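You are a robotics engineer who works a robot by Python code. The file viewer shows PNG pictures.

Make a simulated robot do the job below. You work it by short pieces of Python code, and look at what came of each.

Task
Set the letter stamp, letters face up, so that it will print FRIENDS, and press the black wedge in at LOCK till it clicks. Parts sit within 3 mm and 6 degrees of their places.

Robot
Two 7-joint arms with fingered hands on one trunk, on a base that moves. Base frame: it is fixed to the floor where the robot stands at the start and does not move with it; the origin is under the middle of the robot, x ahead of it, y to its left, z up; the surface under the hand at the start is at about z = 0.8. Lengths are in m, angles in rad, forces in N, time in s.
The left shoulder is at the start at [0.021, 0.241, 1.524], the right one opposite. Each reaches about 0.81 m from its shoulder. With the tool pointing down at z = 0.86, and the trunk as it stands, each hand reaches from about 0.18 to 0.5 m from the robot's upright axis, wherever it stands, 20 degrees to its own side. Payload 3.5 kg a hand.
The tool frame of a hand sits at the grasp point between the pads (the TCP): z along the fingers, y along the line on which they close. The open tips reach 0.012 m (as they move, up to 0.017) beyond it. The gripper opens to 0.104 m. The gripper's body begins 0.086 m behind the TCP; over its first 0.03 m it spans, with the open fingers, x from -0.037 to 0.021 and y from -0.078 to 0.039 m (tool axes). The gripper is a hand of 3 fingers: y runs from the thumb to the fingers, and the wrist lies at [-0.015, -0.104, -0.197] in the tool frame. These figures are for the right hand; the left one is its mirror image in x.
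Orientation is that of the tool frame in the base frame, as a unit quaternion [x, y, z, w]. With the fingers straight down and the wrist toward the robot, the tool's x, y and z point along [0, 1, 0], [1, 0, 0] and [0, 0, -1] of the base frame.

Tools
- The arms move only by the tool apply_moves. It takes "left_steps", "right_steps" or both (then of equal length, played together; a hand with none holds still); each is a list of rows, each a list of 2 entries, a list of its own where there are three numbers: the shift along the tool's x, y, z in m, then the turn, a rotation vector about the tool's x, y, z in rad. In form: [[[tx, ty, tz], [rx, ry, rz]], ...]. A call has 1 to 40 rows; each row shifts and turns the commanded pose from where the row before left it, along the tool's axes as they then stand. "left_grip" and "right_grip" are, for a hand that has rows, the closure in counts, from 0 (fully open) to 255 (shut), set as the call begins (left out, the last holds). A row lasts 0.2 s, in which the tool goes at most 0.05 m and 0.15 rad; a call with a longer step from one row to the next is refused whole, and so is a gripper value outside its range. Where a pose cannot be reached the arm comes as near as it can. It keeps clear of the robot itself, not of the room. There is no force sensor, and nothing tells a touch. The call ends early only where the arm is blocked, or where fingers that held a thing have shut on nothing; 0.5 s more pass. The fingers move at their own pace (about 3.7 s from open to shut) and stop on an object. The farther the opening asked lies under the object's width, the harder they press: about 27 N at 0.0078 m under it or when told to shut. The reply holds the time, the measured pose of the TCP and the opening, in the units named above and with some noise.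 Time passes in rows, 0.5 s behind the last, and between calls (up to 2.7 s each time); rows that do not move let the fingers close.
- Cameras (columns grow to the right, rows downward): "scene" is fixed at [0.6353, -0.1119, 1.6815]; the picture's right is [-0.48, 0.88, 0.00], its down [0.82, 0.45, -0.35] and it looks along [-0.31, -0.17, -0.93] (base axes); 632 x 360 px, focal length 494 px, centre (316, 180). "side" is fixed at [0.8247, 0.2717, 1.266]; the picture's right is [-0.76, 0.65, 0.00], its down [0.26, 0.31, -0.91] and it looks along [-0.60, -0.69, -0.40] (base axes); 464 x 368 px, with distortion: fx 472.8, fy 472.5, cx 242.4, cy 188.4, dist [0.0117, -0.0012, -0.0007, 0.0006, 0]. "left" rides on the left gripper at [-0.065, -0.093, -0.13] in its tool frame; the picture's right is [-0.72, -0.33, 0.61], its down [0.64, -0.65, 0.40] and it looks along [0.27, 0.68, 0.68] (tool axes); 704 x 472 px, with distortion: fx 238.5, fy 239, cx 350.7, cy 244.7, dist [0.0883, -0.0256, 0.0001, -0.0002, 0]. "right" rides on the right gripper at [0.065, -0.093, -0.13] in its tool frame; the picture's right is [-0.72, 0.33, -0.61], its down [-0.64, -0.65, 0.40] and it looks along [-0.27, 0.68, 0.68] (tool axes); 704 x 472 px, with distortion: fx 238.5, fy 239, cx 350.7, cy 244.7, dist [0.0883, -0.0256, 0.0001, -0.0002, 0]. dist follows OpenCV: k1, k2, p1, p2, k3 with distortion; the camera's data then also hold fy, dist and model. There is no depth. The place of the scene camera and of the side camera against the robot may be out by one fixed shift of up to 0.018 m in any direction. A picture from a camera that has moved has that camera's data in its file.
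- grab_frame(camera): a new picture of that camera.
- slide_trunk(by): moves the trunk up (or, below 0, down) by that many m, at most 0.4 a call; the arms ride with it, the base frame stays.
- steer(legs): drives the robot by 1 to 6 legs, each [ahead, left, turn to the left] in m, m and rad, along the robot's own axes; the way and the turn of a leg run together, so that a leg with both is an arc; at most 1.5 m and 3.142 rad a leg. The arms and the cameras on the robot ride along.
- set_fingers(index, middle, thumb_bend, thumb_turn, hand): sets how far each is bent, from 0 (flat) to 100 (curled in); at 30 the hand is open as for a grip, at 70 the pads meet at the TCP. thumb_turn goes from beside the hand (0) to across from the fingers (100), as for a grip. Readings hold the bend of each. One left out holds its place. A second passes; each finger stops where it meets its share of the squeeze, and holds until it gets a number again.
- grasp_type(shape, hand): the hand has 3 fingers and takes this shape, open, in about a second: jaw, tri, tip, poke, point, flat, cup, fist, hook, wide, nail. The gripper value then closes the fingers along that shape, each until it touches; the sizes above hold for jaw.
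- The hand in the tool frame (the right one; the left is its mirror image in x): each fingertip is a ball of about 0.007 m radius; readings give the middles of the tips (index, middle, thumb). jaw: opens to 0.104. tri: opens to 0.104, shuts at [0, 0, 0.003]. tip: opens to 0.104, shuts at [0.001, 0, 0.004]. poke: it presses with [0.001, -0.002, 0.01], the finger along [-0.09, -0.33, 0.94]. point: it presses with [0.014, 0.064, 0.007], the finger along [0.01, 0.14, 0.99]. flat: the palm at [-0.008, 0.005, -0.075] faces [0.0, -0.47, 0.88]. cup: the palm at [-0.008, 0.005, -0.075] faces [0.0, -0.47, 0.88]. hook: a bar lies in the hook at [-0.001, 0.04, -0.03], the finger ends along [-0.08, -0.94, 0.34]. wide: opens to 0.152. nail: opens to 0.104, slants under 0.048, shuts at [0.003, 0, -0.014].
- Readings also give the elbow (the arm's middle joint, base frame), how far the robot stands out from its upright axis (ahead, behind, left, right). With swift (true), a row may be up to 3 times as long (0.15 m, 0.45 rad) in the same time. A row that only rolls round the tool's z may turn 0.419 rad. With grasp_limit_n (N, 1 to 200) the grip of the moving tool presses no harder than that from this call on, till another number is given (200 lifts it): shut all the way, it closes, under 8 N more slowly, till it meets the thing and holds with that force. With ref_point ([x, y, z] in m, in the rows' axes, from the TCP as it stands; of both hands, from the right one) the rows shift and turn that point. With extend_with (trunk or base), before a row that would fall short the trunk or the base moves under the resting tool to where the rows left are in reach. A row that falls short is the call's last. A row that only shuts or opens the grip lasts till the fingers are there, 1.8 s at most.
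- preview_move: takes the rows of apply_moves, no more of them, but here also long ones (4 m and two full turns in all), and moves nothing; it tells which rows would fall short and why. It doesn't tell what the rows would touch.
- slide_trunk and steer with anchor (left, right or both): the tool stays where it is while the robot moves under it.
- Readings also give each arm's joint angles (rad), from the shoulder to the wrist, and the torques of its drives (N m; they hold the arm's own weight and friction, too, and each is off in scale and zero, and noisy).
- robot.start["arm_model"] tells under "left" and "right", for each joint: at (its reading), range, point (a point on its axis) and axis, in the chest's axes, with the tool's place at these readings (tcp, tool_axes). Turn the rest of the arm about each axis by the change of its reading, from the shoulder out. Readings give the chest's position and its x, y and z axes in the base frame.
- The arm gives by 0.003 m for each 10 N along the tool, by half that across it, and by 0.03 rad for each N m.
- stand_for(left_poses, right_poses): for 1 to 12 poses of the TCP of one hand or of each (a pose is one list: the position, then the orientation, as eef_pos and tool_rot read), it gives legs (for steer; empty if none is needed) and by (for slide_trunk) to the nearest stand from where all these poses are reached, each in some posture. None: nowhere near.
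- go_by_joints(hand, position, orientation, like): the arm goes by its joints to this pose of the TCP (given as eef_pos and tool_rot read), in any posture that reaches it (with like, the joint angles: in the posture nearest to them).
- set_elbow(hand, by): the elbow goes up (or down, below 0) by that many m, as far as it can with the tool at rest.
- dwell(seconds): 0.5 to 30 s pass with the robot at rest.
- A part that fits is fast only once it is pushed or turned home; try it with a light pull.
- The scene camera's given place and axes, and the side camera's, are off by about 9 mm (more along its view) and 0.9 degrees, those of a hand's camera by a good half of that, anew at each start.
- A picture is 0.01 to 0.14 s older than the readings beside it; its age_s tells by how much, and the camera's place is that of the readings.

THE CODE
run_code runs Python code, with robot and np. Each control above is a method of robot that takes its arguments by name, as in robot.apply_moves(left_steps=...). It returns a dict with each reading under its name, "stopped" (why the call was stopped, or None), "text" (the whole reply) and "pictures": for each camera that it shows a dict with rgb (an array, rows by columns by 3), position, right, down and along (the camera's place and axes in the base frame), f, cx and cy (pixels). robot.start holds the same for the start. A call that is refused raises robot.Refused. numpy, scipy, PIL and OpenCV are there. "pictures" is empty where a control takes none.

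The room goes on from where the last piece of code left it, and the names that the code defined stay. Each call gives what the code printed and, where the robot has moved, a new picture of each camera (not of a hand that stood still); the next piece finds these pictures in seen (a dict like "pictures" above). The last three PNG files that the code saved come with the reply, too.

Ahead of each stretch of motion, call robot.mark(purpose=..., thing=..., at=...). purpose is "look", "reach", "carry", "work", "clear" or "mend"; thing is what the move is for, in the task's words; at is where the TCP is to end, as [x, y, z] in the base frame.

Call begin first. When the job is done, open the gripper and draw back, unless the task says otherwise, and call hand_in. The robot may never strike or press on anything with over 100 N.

Request:
begin()

```text
The code runs in /workdir/runs/start0.
clock: 0.0
left_eef_pos: [0.278, -0.0525, 1.0387]
left_tool_rot: [0.707, 0.707, 0.001, -0.001]
left_width: 0.1039
left_shape: jaw
left_bend: [30.0, 30.0, 30.0, 97.0]
left_fingertips: [[-0.0062, 0.0577, 0.0026], [0.0111, 0.0594, 0.0038], [-0.0002, -0.059, 0.0015]]
left_joint angles: [0.093, 0.01, -1.148, 1.688, -0.503, -1.447, 1.154]
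left_joint torques: [3.72, -3.64, 0.92, 5.89, -0.29, 0.24, 0.01]
left_elbow: [0.0575, 0.2158, 1.2245]
right_eef_pos: [0.3749, -0.4386, 1.1084]
right_tool_rot: [0.707, 0.707, -0.001, 0.0]
right_width: 0.1039
right_shape: jaw
right_bend: [30.0, 30.0, 30.0, 97.0]
right_fingertips: [[0.0055, 0.058, 0.0028], [-0.0108, 0.0588, 0.0037], [-0.0005, -0.0588, 0.002]]
right_joint angles: [-0.3, 0.941, 0.058, 1.855, 0.754, -0.853, 0.258]
right_joint torques: [3.72, 7.87, 4.93, 2.96, 0.01, 0.54, 0.05]
right_elbow: [-0.0024, -0.4856, 1.3487]
trunk travel left (down, up): [-0.619, 0.136]
robot x, y, heading: [-0.0011, -0.0012, 0.006]
stands out: [0.451, 0.24, 0.303, 0.556]
chest position: [0.0015, -0.0004, 1.5249]
chest axes: [[1.0, 0.0, -0.004], [0.0, 1.0, 0.0], [0.004, 0.0, 1.0]]
at 0 s; pictures: scene, right, left, side
```

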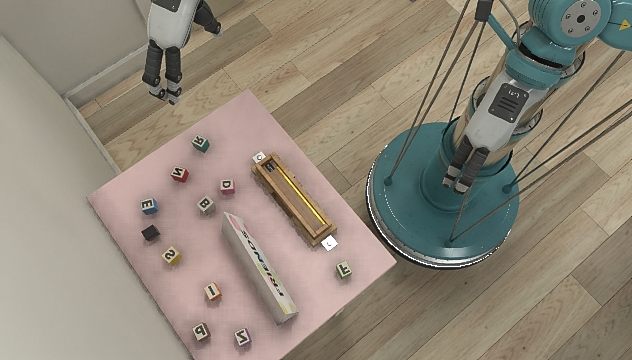

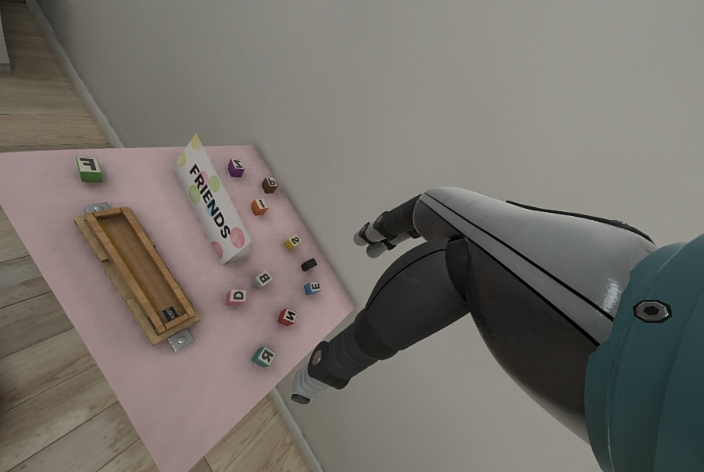

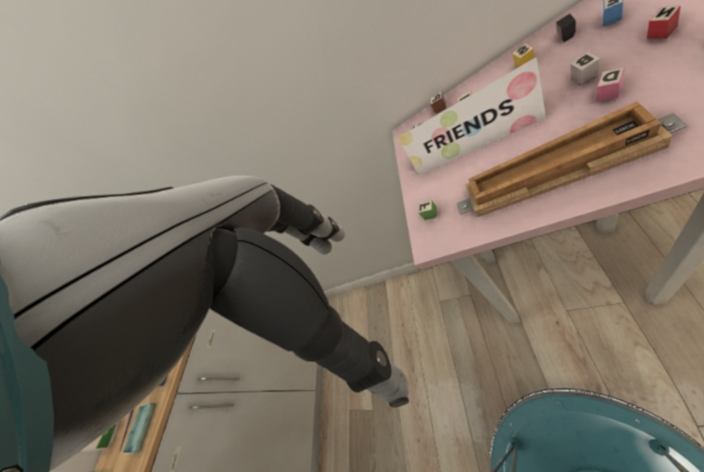

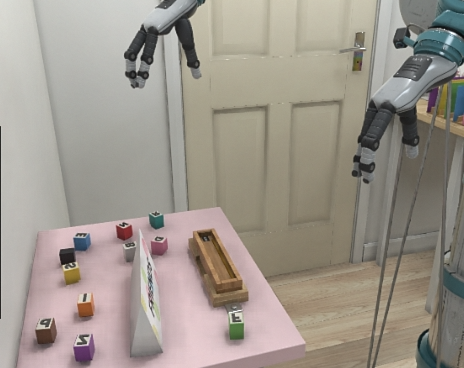

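```python
import cv2, os, json
from PIL import Image
print(os.getcwd(), os.listdir('.'))
S=robot.start
print(S.keys())
for k,p in S['pictures'].items():
    print(k, {a:(b if a!='rgb' else b.shape) for a,b in p.items()})
print(S['arm_model'])
def crop(p,box,s,name):
    im=Image.fromarray(p['rgb'] if isinstance(p,dict) else p).crop(box)
    im=im.resize((int(im.width*s),int(im.height*s)),Image.BICUBIC); im.save(name)
P=S['pictures']
crop(P['scene'],(80,80,410,360),4,'a.png')
crop(P['right'],(40,120,360,400),4,'b.png')
crop(P['left'],(380,0,704,260),4,'c.png')
```

```text
/workdir/runs/start0 ['now.json', '.link', '.new', '.mark', '.shown', 'printed.txt', 'pics']
dict_keys(['stopped', 'text', 'clock', 'left_eef_pos', 'left_tool_rot', 'left_width', 'left_shape', 'left_bend', 'left_fingertips', 'left_joint angles', 'left_joint torques', 'left_elbow', 'right_eef_pos', 'right_tool_rot', 'right_width', 'right_shape', 'right_bend', 'right_fingertips', 'right_joint angles', 'right_joint torques', 'right_elbow', 'trunk travel left (down, up)', 'robot x, y, heading', 'stands out', 'chest position', 'chest axes', 'pictures', 'arm_model'])
scene {'position': array([ 0.6353, -0.1119,  1.6815]), 'right': array([-0.483 ,  0.8756,  0.    ]), 'down': array([ 0.8186,  0.4516, -0.355 ]), 'along': array([-0.3108, -0.1715, -0.9349]), 'f': 494.5, 'cx': 316.0, 'cy': 180.0, 'age_s': 0.095, 'rgb': (360, 632, 3)}
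right {'position': array([ 0.2811, -0.373 ,  1.2387]), 'right': array([ 0.3285, -0.7184,  0.6132]), 'down': array([-0.6521, -0.6421, -0.4031]), 'along': array([ 0.6833, -0.2675, -0.6794]), 'f': 238.5, 'cx': 350.7, 'cy': 244.7, 'fy': 239.0, 'dist': array([ 0.0883, -0.0256,  0.0001, -0.0002,  0.    ]), 'model': 'radial', 'age_s': 0.037, 'rgb': (472, 704, 3)}
left {'position': array([ 0.1845, -0.1175,  1.1687]), 'right': array([-0.3252, -0.7183, -0.6151]), 'down': array([-0.6526,  0.6412, -0.4037]), 'along': array([ 0.6844,  0.2701, -0.6773]), 'f': 238.5, 'cx': 350.7, 'cy': 244.7, 'fy': 239.0, 'dist': array([ 0.0883, -0.0256,  0.0001, -0.0002,  0.    ]), 'model': 'radial', 'age_s': 0.049, 'rgb': (472, 704, 3)}
side {'position': array([0.8247, 0.2717, 1.266 ]), 'right': array([-0.7581,  0.6521,  0.    ]), 'down': array([ 0.2632,  0.306 , -0.9149]), 'along': array([-0.5966, -0.6936, -0.4037]), 'f': 472.8, 'cx': 242.4, 'cy': 188.4, 'fy': 472.5, 'dist': array([ 0.0117, -0.0012, -0.0007,  0.0006,  0.    ]), 'model': 'radial', 'age_s': 0.084, 'rgb': (368, 464, 3)}
{'left': {'at': [0.09303, 0.01012, -1.14825, 1.68704, -0.50335, -1.44635, 1.15314], 'range': [[-1.15192, 2.96706], [-0.40143, 2.56563], [-2.56563, 2.56563], [0.03491, 2.51327], [-2.86234, 2.86234], [-2.00713, 2.00713], [-3.00197, 3.00197]], 'point': [[0.02, 0.1735, 0.0], [0.02, 0.2405, 0.0], [0.0284, 0.2414, -0.0901], [0.0598, 0.2174, -0.2994], [0.099, 0.1338, -0.3149], [0.1739, -0.0379, -0.2876], [0.2072, -0.0379, -0.3314]], 'axis': [[0.0, -1.0, 0.0], [0.9957, 0.0, 0.0929], [-0.0929, -0.0101, 0.9956], [-0.9077, -0.41, -0.0889], [-0.3956, 0.907, -0.1441], [-0.7278, -0.4053, -0.5532], [-0.605, -0.0005, 0.7963]], 'slides': [False, False, False, False, False, False, False], 'tcp': [0.2791, -0.0529, -0.4845], 'tool_axes': [[-0.0001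, 1.0, 0.0005], [1.0, 0.0001, 0.004], [0.004, 0.0005, -1.0]]}, 'right': {'at': [-0.30089, 0.94126, 0.0576, 1.85459, 0.75451, -0.85277, 0.25901], 'range': [[-1.15192, 2.96706], [-0.40143, 2.56563], [-2.56563, 2.56563], [0.03491, 2.51327], [-2.86234, 2.86234], [-2.00713, 2.00713], [-3.00197, 3.00197]], 'point': [[0.02, -0.1735, 0.0], [0.02, -0.2405, 0.0], [0.0042, -0.3137, -0.0509], [-0.0048, -0.4853, -0.1768], [0.0852, -0.4906, -0.2018], [0.2703, -0.4539, -0.2177], [0.3035, -0.4539, -0.2615]], 'axis': [[0.0, -1.0, 0.0], [-0.9551, 0.0, 0.2963], [-0.1745, -0.8083, -0.5623], [0.1841, -0.5877, 0.7878], [0.9775, 0.1938, -0.0839], [0.205, -0.9662, 0.1561], [0.6048, -0.0003, -0.7964]], 'slides': [False, False, False, False, False, False, False], 'tcp': [0.3754, -0.4389, -0.4145], 'tool_axes': [[-0.001, 1.0, -0.0012], [1.0, 0.001, 0.0037], [0.0037, -0.0012, -1.0]]}}
at 0 s; pictures: a.png, b.png, c.png
```

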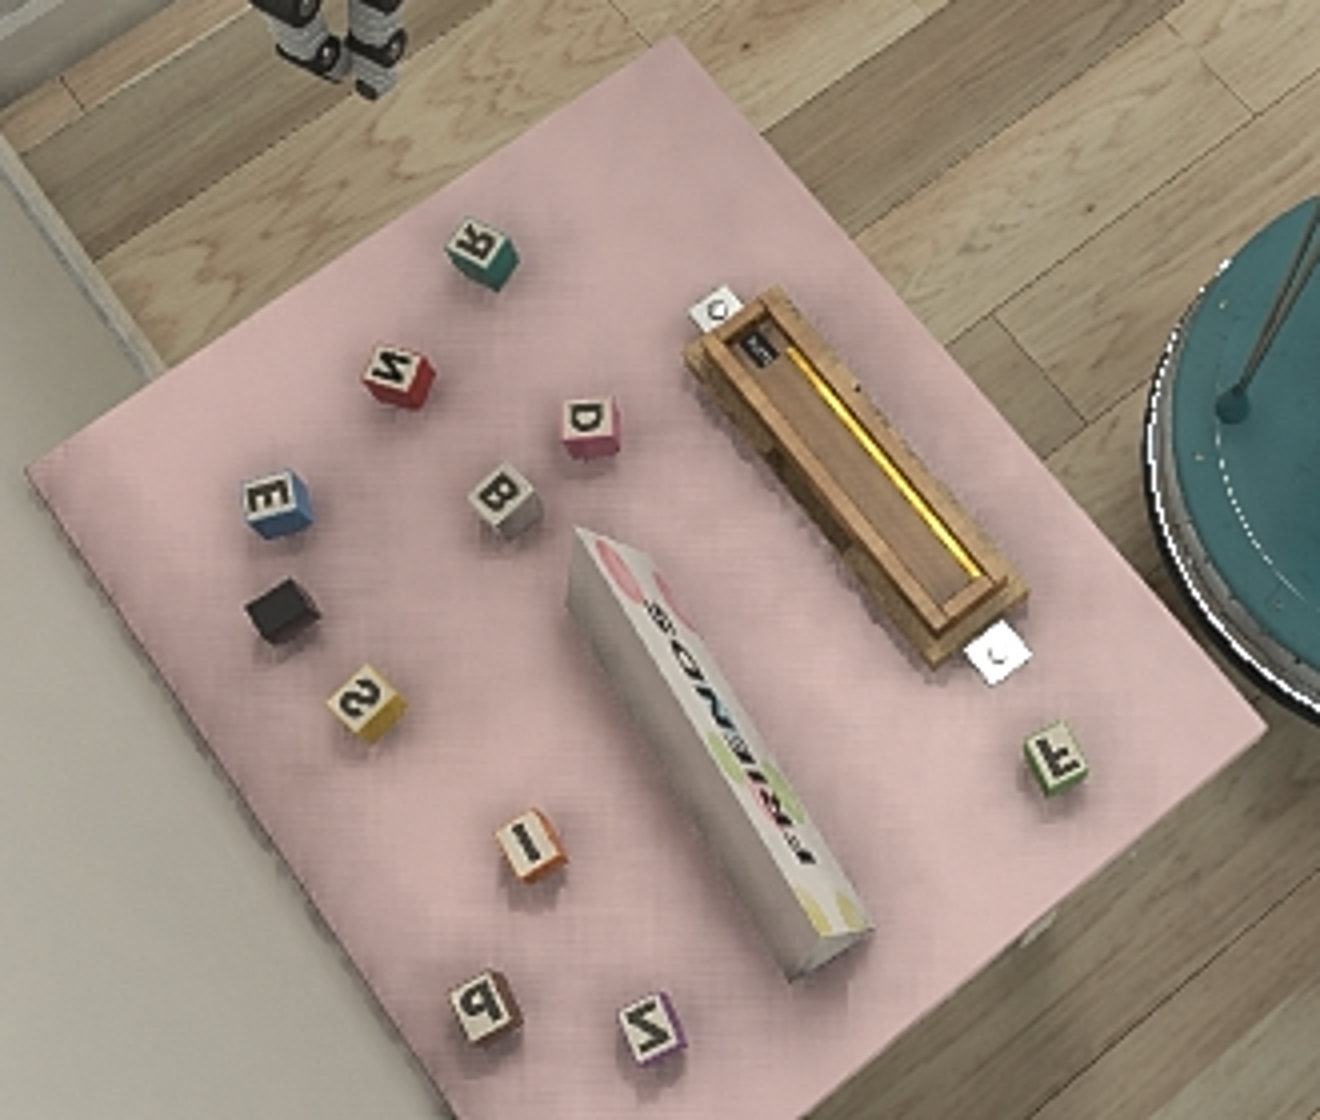

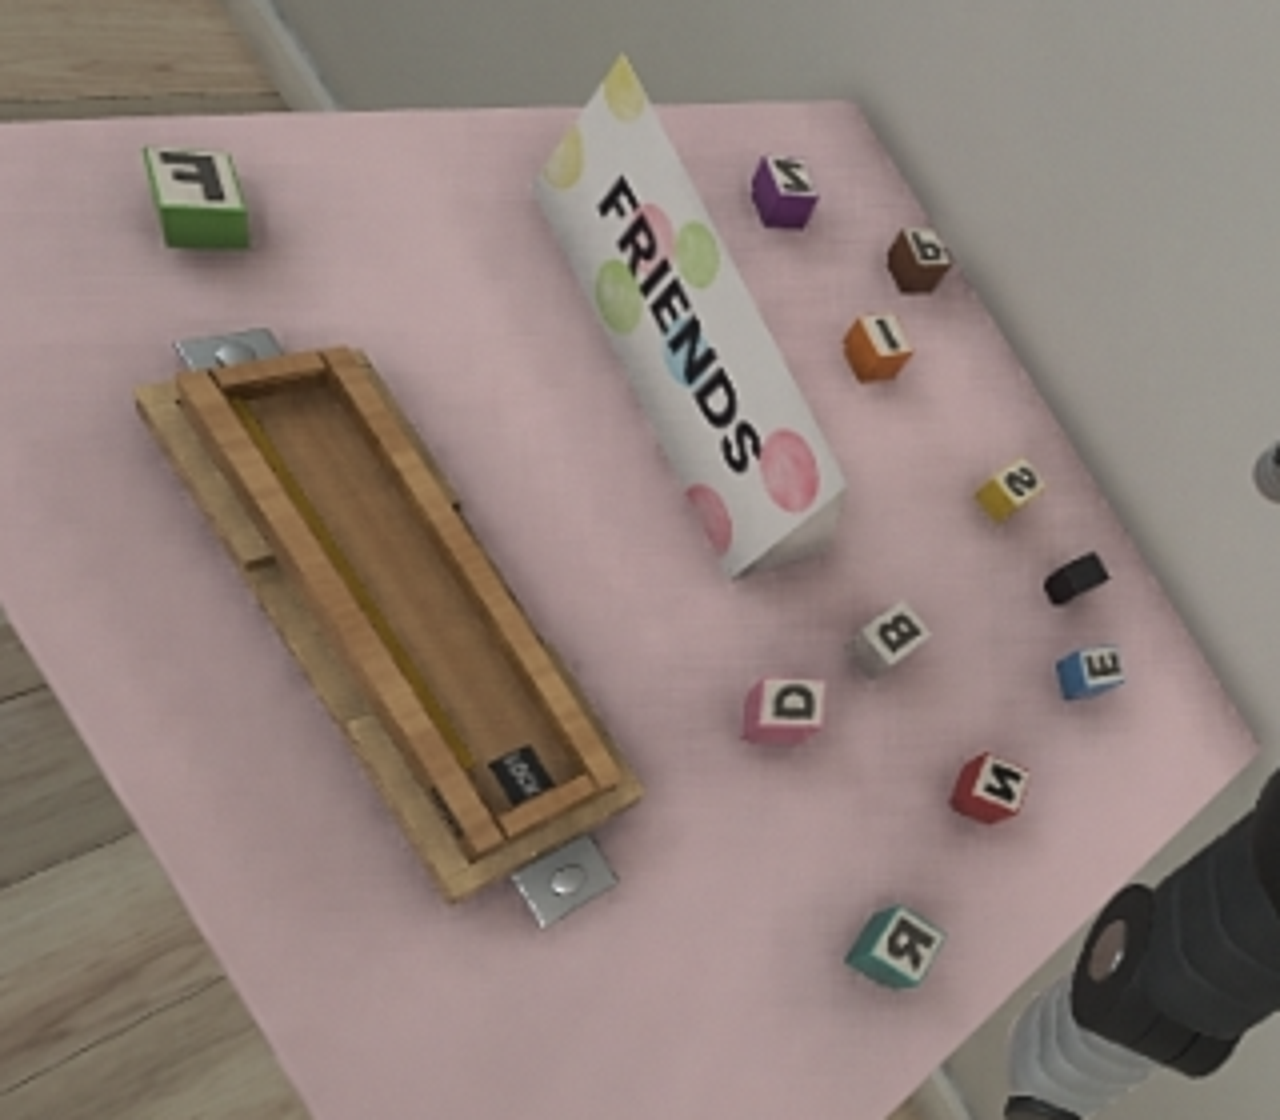

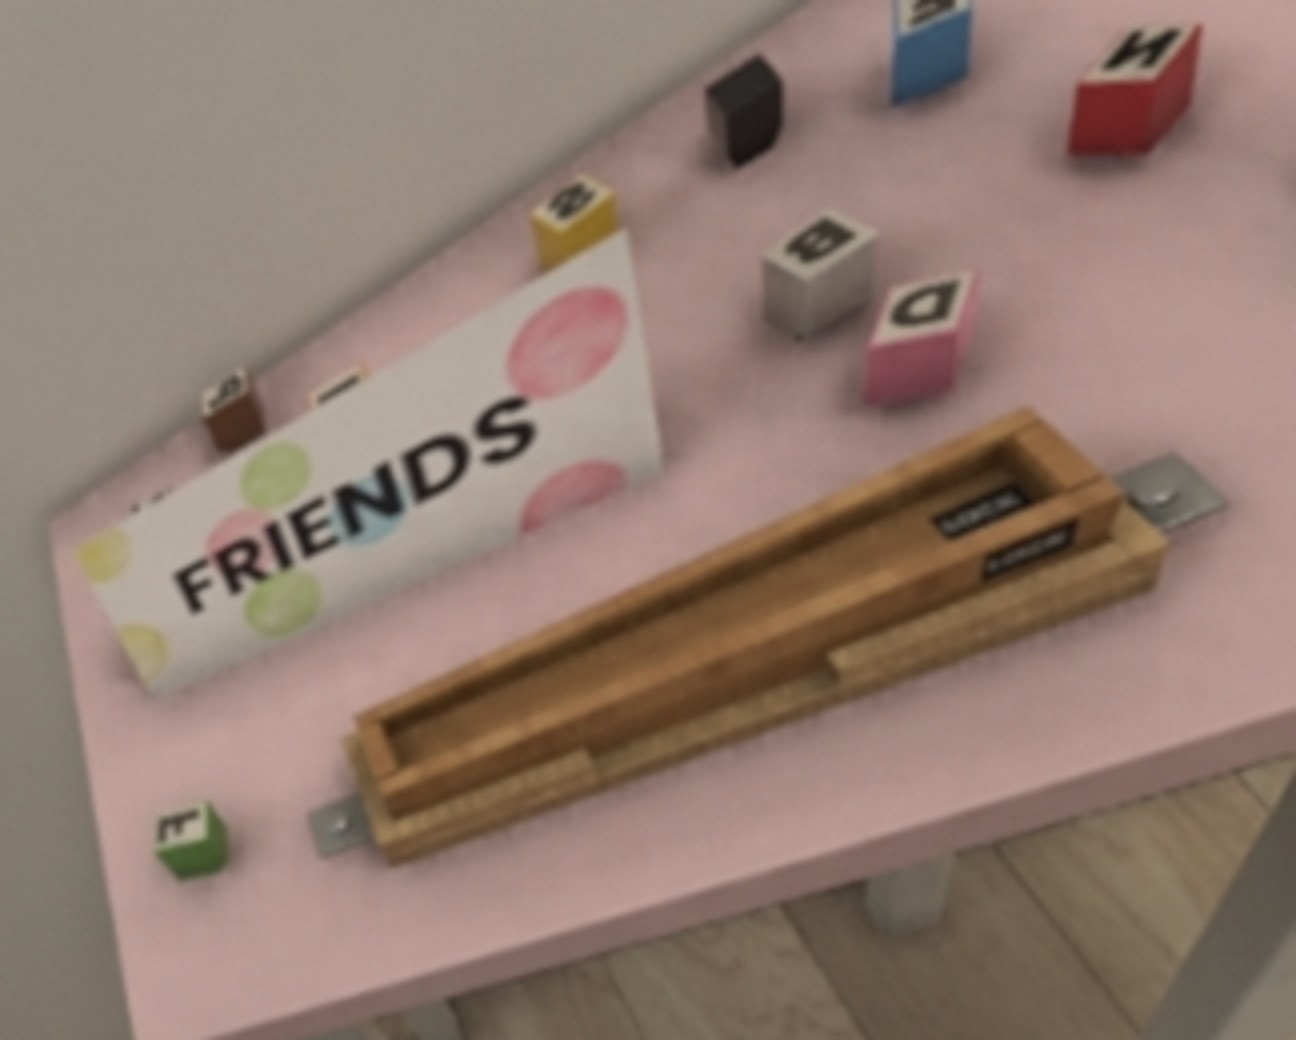

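```python
from scipy.spatial.transform import Rotation as Rot
def avg(cam,n=8):
    fr=[]
    for i in range(n):
        r=robot.grab_frame(camera=cam); p=r['pictures'][cam]; fr.append(p['rgb'].astype(float))
    q=dict(p); q['rgb']=np.clip(np.mean(fr,0),0,255).astype(np.uint8); q['r']=r
    return q
def KD(p):
    K=np.array([[p['f'],0,p['cx']],[0,p.get('fy',p['f']),p['cy']],[0,0,1.]]); D=np.array(p.get('dist',np.zeros(5)),float); return K,D
def RM(p):
    M=np.array([p['right'],p['down'],p['along']],float); u,s,v=np.linalg.svd(M); return u@v
def proj(p,X):
    X=np.atleast_2d(np.array(X,float)); K,D=KD(p); Xc=(X-p['position'])@RM(p).T
    x=Xc[:,0]/Xc[:,2]; y=Xc[:,1]/Xc[:,2]; r2=x*x+y*y; k=1+D[0]*r2+D[1]*r2**2+D[4]*r2**3
    xd=x*k+2*D[2]*x*y+D[3]*(r2+2*x*x); yd=y*k+D[2]*(r2+2*y*y)+2*D[3]*x*y
    return np.c_[K[0,0]*xd+K[0,2],K[1,1]*yd+K[1,2]]
def ray(p,uv):
    K,D=KD(p); uv=np.atleast_2d(np.array(uv,float))
    n=cv2.undistortPointsIter(uv.reshape(-1,1,2),K,D,None,None,(3,100,1e-9)).reshape(-1,2)
    d=np.c_[n,np.ones(len(n))]@RM(p); return d/np.linalg.norm(d,axis=1)[:,None]
def onz(p,uv,z):
    d=ray(p,uv); t=(z-p['position'][2])/d[:,2]; return p['position']+d*t[:,None]
def tri(obs):
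    A=np.zeros((3,3));b=np.zeros(3)
    for p,uv in obs:
        d=ray(p,uv)[0]; M=np.eye(3)-np.outer(d,d); A+=M; b+=M@p['position']
    X=np.linalg.solve(A,b); return X,[np.round(proj(p,X)[0]-uv,1) for p,uv in obs]
A0={c:avg(c) for c in ['scene','side','left','right']}
print(A0['scene']['r']['clock'])
crop(A0['side'],(20,190,310,368),5,'a.png')
crop(A0['scene'],(130,125,250,275),8,'b.png')
crop(A0['scene'],(240,140,370,290),8,'c.png')
```

```text
Traceback (most recent call last):
  File "code2", line 30, in <module>
    print(A0['scene']['r']['clock'])
          ~~~~~~~~~~~~~~~~^^^^^^^^^
KeyError: 'clock'
at 0 s; pictures: none, as the robot has not moved
```

```python
print(A0['scene']['r'].keys(), A0['scene']['r']['text'])
crop(A0['side'],(20,190,310,368),5,'a.png')
crop(A0['scene'],(130,125,250,275),8,'b.png')
crop(A0['scene'],(240,140,370,290),8,'c.png')
```

```text
dict_keys(['stopped', 'text', 'taken', 'pictures']) taken
at 0 s; pictures: a.png, b.png, c.png
```

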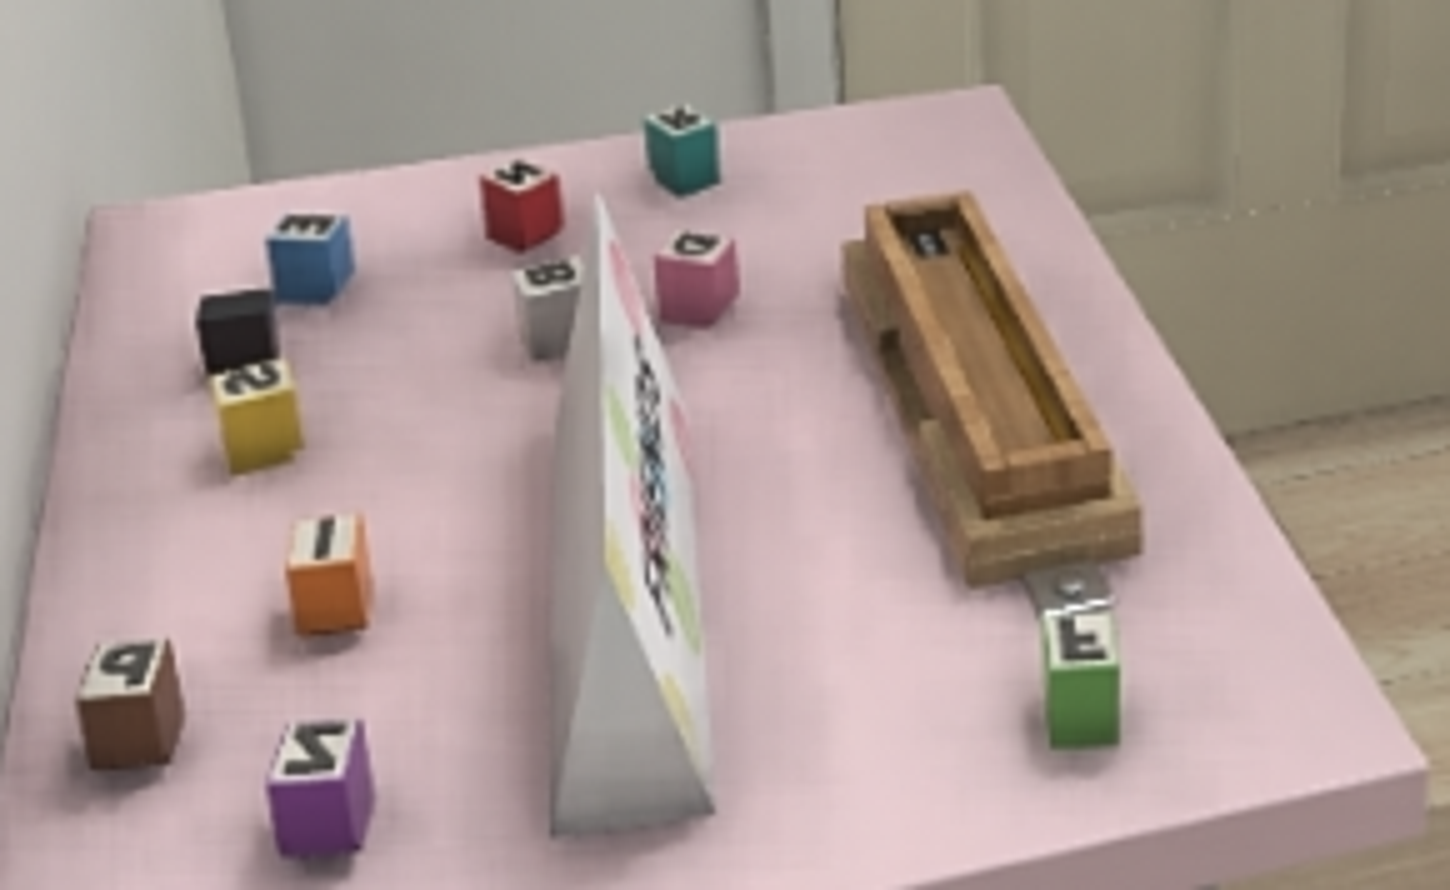

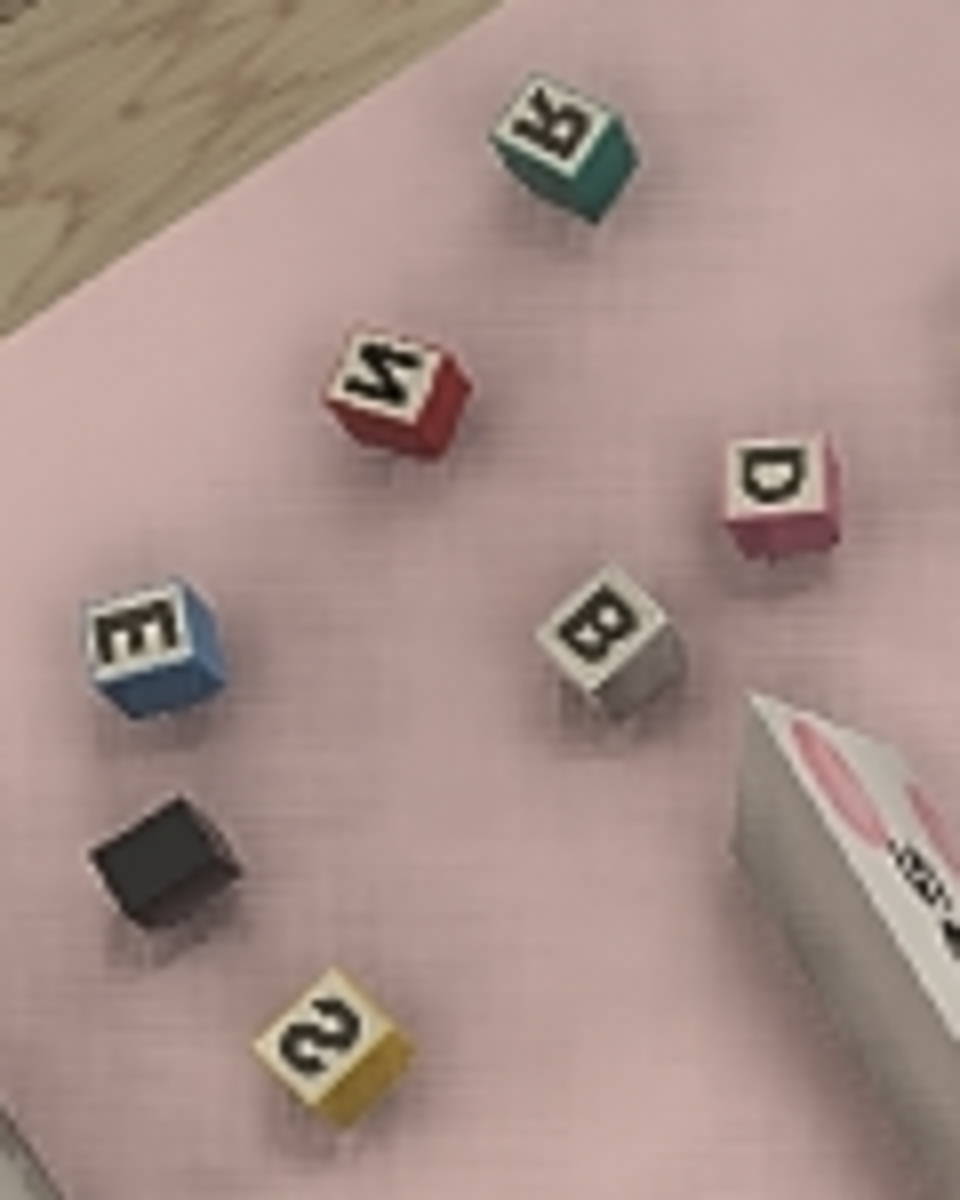

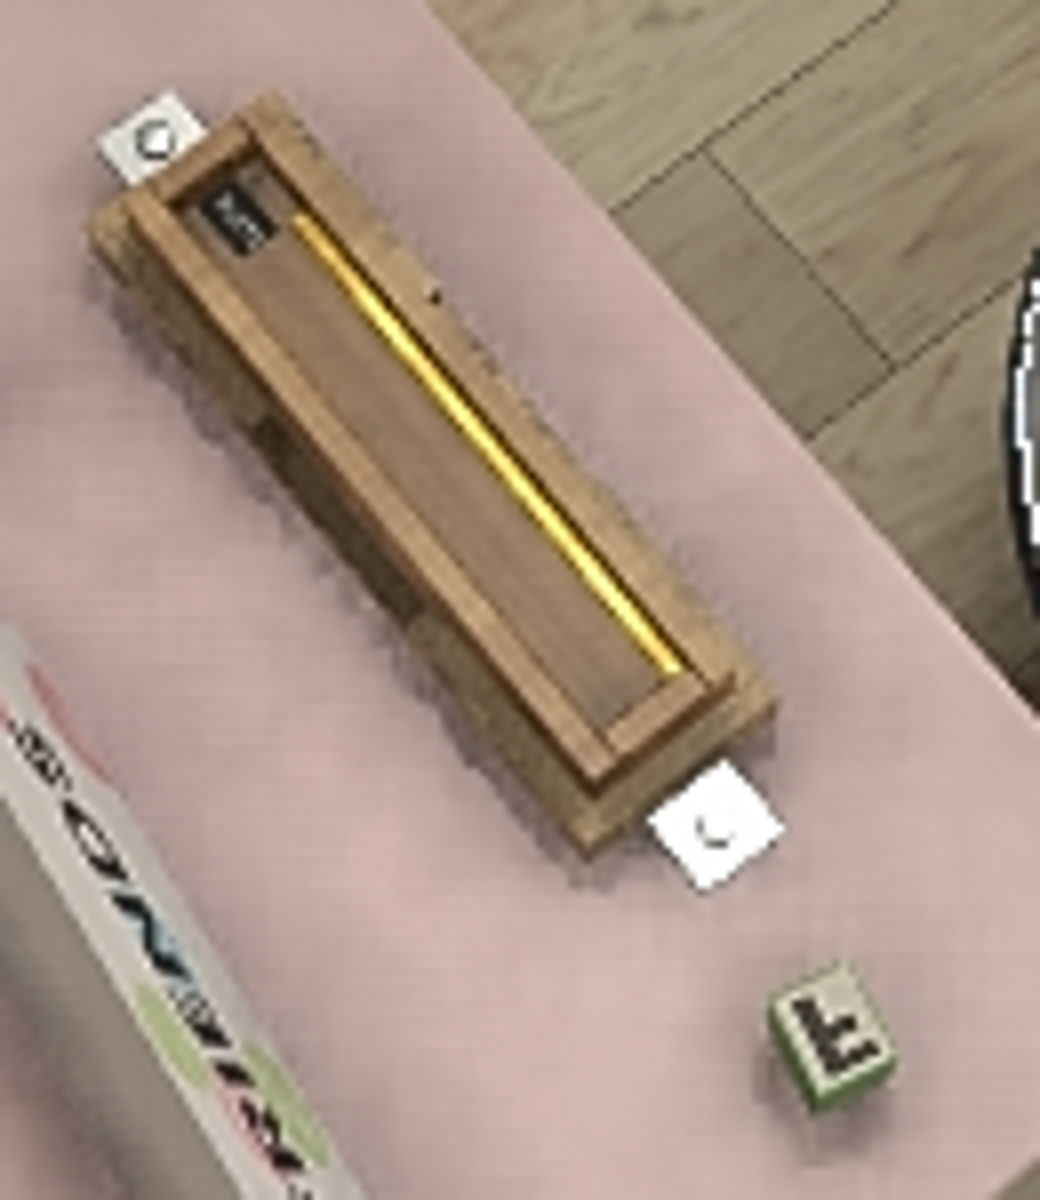

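```python
def cc(box,s,x,y): return np.array([box[0]+x/s-0.5, box[1]+y/s-0.5])
sc=lambda x,y:cc((80,80),4,x,y); ri=lambda x,y:cc((40,120),4,x,y); le=lambda x,y:cc((380,0),4,x,y); si=lambda x,y:cc((20,190),5,x,y)
sb=lambda x,y:cc((130,125),8,x,y); s2=lambda x,y:cc((240,140),8,x,y)
O={'R':dict(scene=sb(554,125),right=ri(910,943),side=si(679,118)),
'N':dict(scene=sb(385,373),right=ri(1006,782),side=si(519,172)),
'D':dict(scene=sb(774,477),right=ri(794,702),side=si(696,246),left=le(922,307)),
'B':dict(scene=sb(601,626),right=ri(899,631),left=le(819,243)),
'E':dict(scene=sb(137,631),right=ri(1103,664),side=si(308,226)),
'S':dict(scene=sb(324,1035),right=ri(1022,481),side=si(252,378),left=le(572,202)),
'I':dict(scene=sc(524,844),right=ri(886,333),side=si(327,539)),
'P':dict(scene=sc(479,1006),right=ri(929,247),side=si(124,668)),
'Z':dict(scene=sc(646,1028),right=ri(791,175),side=si(314,752)),
'F':dict(scene=s2(833,1033),right=ri(194,177),side=si(1081,641),left=le(183,825)),
't1':dict(scene=sc(1268,729),side=si(1425,765),left=cc((0,0),1,415.5,264.5)),
't2':dict(scene=sc(24,468),side=si(91,210),right=ri(1260,743)),
't3':dict(scene=sc(671,33),side=si(1000,85)),
'sc1':dict(scene=s2(155,140),right=ri(567,881),left=le(1161,500)),
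'sc2':dict(scene=s2(716,826),right=ri(234,353),left=le(342,823),side=si(1071,586)),
}
for k,o in O.items():
    X,e=tri([(A0[c],uv) for c,uv in o.items()]); print(k,X.round(4),list(o),e)
```

```text
R [ 0.3906 -0.4991  0.8279] ['scene', 'right', 'side'] [array([1.2, 2. ]), array([4.6, 0.1]), array([ 2.6, -0. ])]
N [ 0.463  -0.4987  0.828 ] ['scene', 'right', 'side'] [array([0.8, 2. ]), array([3.5, 0.3]), array([2.7, 0.1])]
D [ 0.4406 -0.4051  0.8286] ['scene', 'right', 'side', 'left'] [array([1.2, 1.9]), array([4.6, 0.1]), array([ 2.6, -0.7]), array([0.3, 0.8])]
B [ 0.4874 -0.4179  0.8328] ['scene', 'right', 'left'] [array([2.4, 0.5]), array([2.6, 0.1]), array([ 0.6, -0. ])]
E [ 0.5425 -0.5123  0.8267] ['scene', 'right', 'side'] [array([0.8, 2.4]), array([3.2, 0.4]), array([3.2, 0.3])]
S [ 0.5993 -0.4222  0.829 ] ['scene', 'right', 'side', 'left'] [array([-0. ,  2.5]), array([ 3.3, -0.1]), array([ 4.3, -0.3]), array([0.3, 1. ])]
I [ 0.6169 -0.3247  0.8274] ['scene', 'right', 'side'] [array([1.1, 2.5]), array([3.7, 0.8]), array([ 4.3, -0.4])]
P [ 0.683  -0.3061  0.8265] ['scene', 'right', 'side'] [array([0. , 3.1]), array([2.9, 0.7]), array([ 5.7, -0.5])]
Z [ 0.6565 -0.2401  0.8265] ['scene', 'right', 'side'] [array([0.6, 3.1]), array([3.7, 1.3]), array([ 5.8, -1.1])]
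F [ 0.4748 -0.143   0.8287] ['scene', 'right', 'side', 'left'] [array([1.6, 2.6]), array([5.5, 1.6]), array([ 3.1, -2.1]), array([ 1.4, -0.3])]
t1 [ 0.4135 -0.0676  0.7986] ['scene', 'side', 'left'] [array([0.9, 3. ]), array([ 1.9, -1.8]), array([ 2.6, -1. ])]
t2 [ 0.585  -0.6336  0.7977] ['scene', 'side', 'right'] [array([0.9, 3.1]), array([3.2, 0.4]), array([3.1, 0.6])]
t3 [ 0.2301 -0.4987  0.7921] ['scene', 'side'] [array([-0.3,  0.2]), array([ 0.3, -0.1])]
sc1 [ 0.3549 -0.3857  0.8067] ['scene', 'right', 'left'] [array([2.9, 0.9]), array([3.5, 1.3]), array([-0.1, -1.5])]
sc2 [ 0.4416 -0.188   0.8049] ['scene', 'right', 'left', 'side'] [array([1.9, 2.8]), array([5.6, 2.2]), array([ 0.8, -0.5]), array([ 2.7, -2.1])]
at 0 s; pictures: none, as the robot has not moved
```

```python
def ortho(p,c,z,half,res,yaw=0.):
    # up in picture = direction yaw (base), right = -y of that
    if np.isscalar(half): half=(half,half)
    nw=int(2*half[0]/res); nh=int(2*half[1]/res)
    u=(np.arange(nw)-nw/2+.5)*res; v=(np.arange(nh)-nh/2+.5)*res
    U,V=np.meshgrid(u,v); up=np.array([np.cos(yaw),np.sin(yaw)]); rt=np.array([np.sin(yaw),-np.cos(yaw)])
    X=np.c_[c[0]+U.ravel()*rt[0]-V.ravel()*up[0], c[1]+U.ravel()*rt[1]-V.ravel()*up[1], np.full(U.size,z)]
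    uv=proj(p,X).astype(np.float32)
    return cv2.remap(p['rgb'],uv[:,0].reshape(nh,nw),uv[:,1].reshape(nh,nw),cv2.INTER_CUBIC)
Image.fromarray(ortho(A0['scene'],(0.5,-0.34),0.828,(0.3,0.26),0.0005)).save('a.png')
rows=[]
for c in ['scene','right']:
    row=[]
    for k in 'FRIENDSZ':
        X=onz(A0[c],O[k][c],0.828)[0]; row.append(ortho(A0[c],X,0.828,0.022,0.00022))
    rows.append(np.hstack(row))
Image.fromarray(np.vstack(rows)).save('b.png')
```

```text
at 0 s; pictures: a.png, b.png
```

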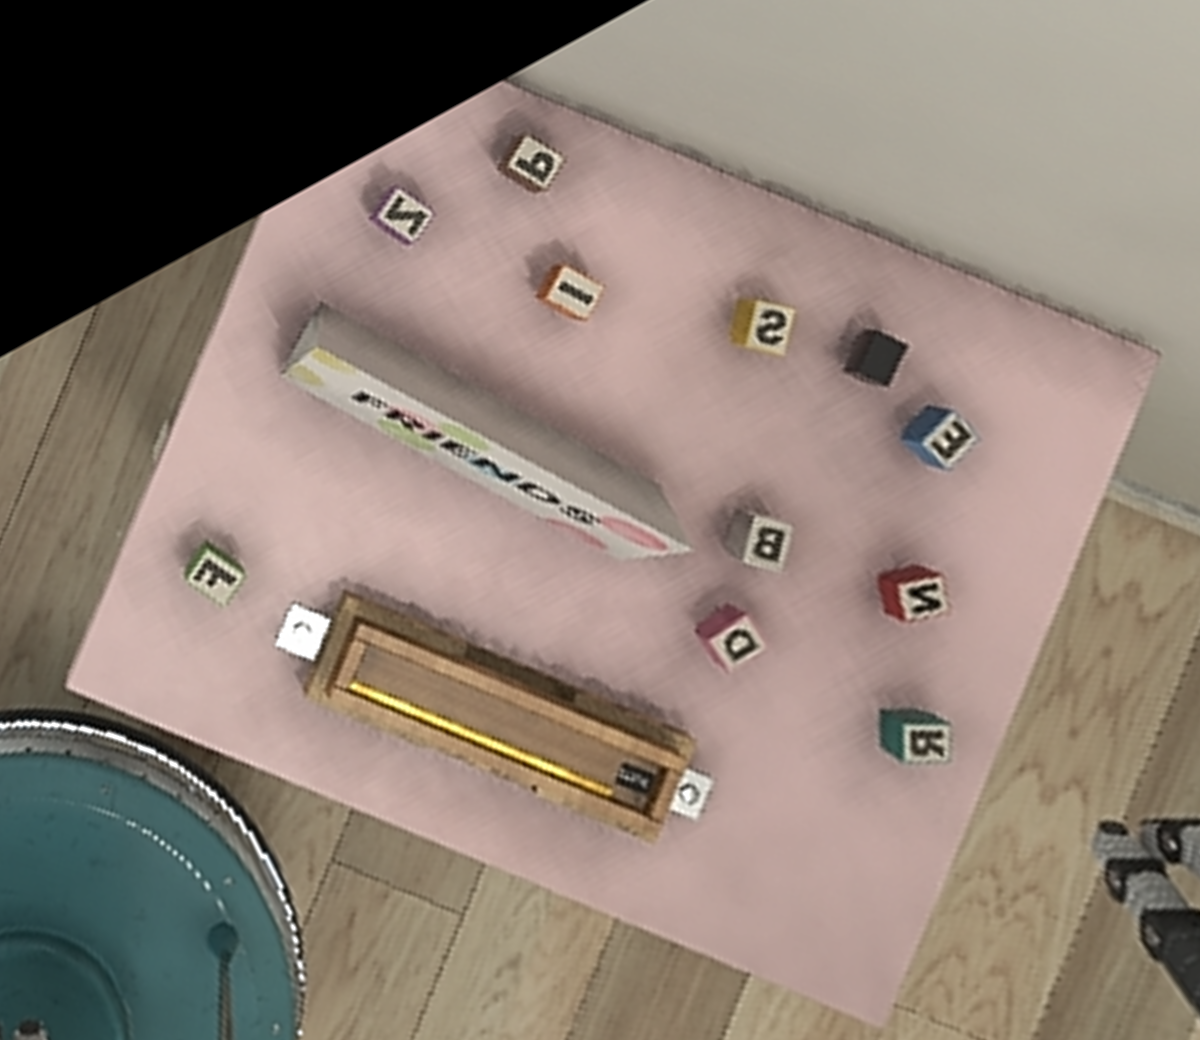

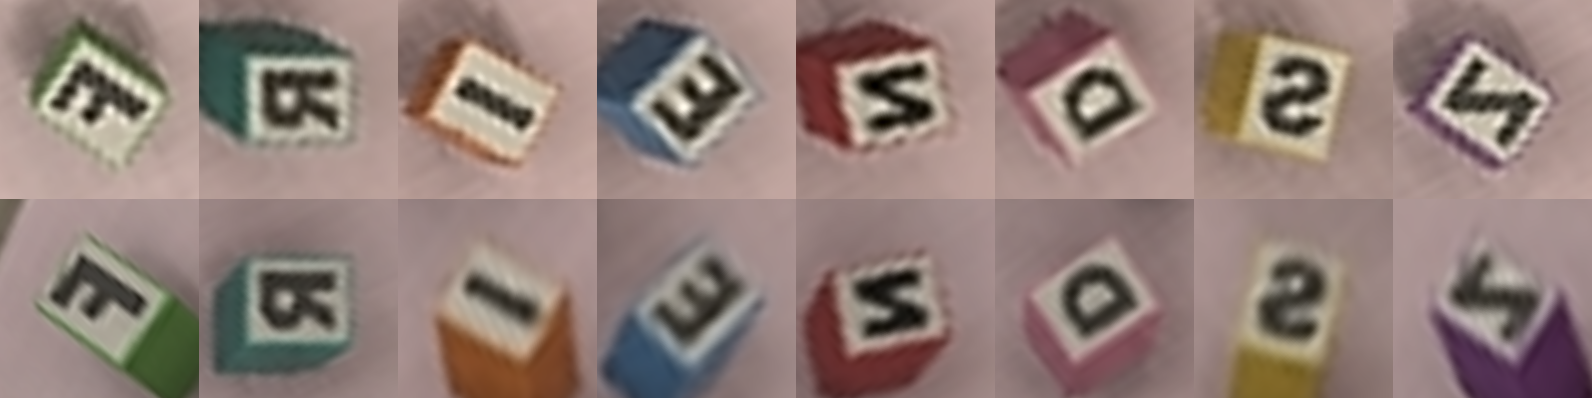

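```python
O['W']=dict(scene=sb(152,862),right=ri(1092,571),side=si(236,302),left=le(742,82))
def patch(p,uv,h,s):
    M=np.array([[s,0,-(uv[0]-h)*s],[0,s,-(uv[1]-h)*s]]); return cv2.warpAffine(p['rgb'],M,(int(2*h*s),int(2*h*s)),flags=cv2.INTER_LANCZOS4)
def gam(im,g=0.7): return (255*(im/255.)**g).astype(np.uint8)
for nm,c,off in [('a.png','side',(0,7)),('b.png','right',(-3,3)),('c.png','scene',(1,1))]:
    ims=[gam(patch(A0[c],O[k][c]+off,18,10)) for k in 'FRIENDSWPZB' if c in O[k]]
    while len(ims)<12: ims.append(np.zeros_like(ims[0]))
    Image.fromarray(np.vstack([np.hstack(ims[i:i+4]) for i in (0,4,8)])).save(nm)
```

```text
at 0 s; pictures: a.png, b.png, c.png
```

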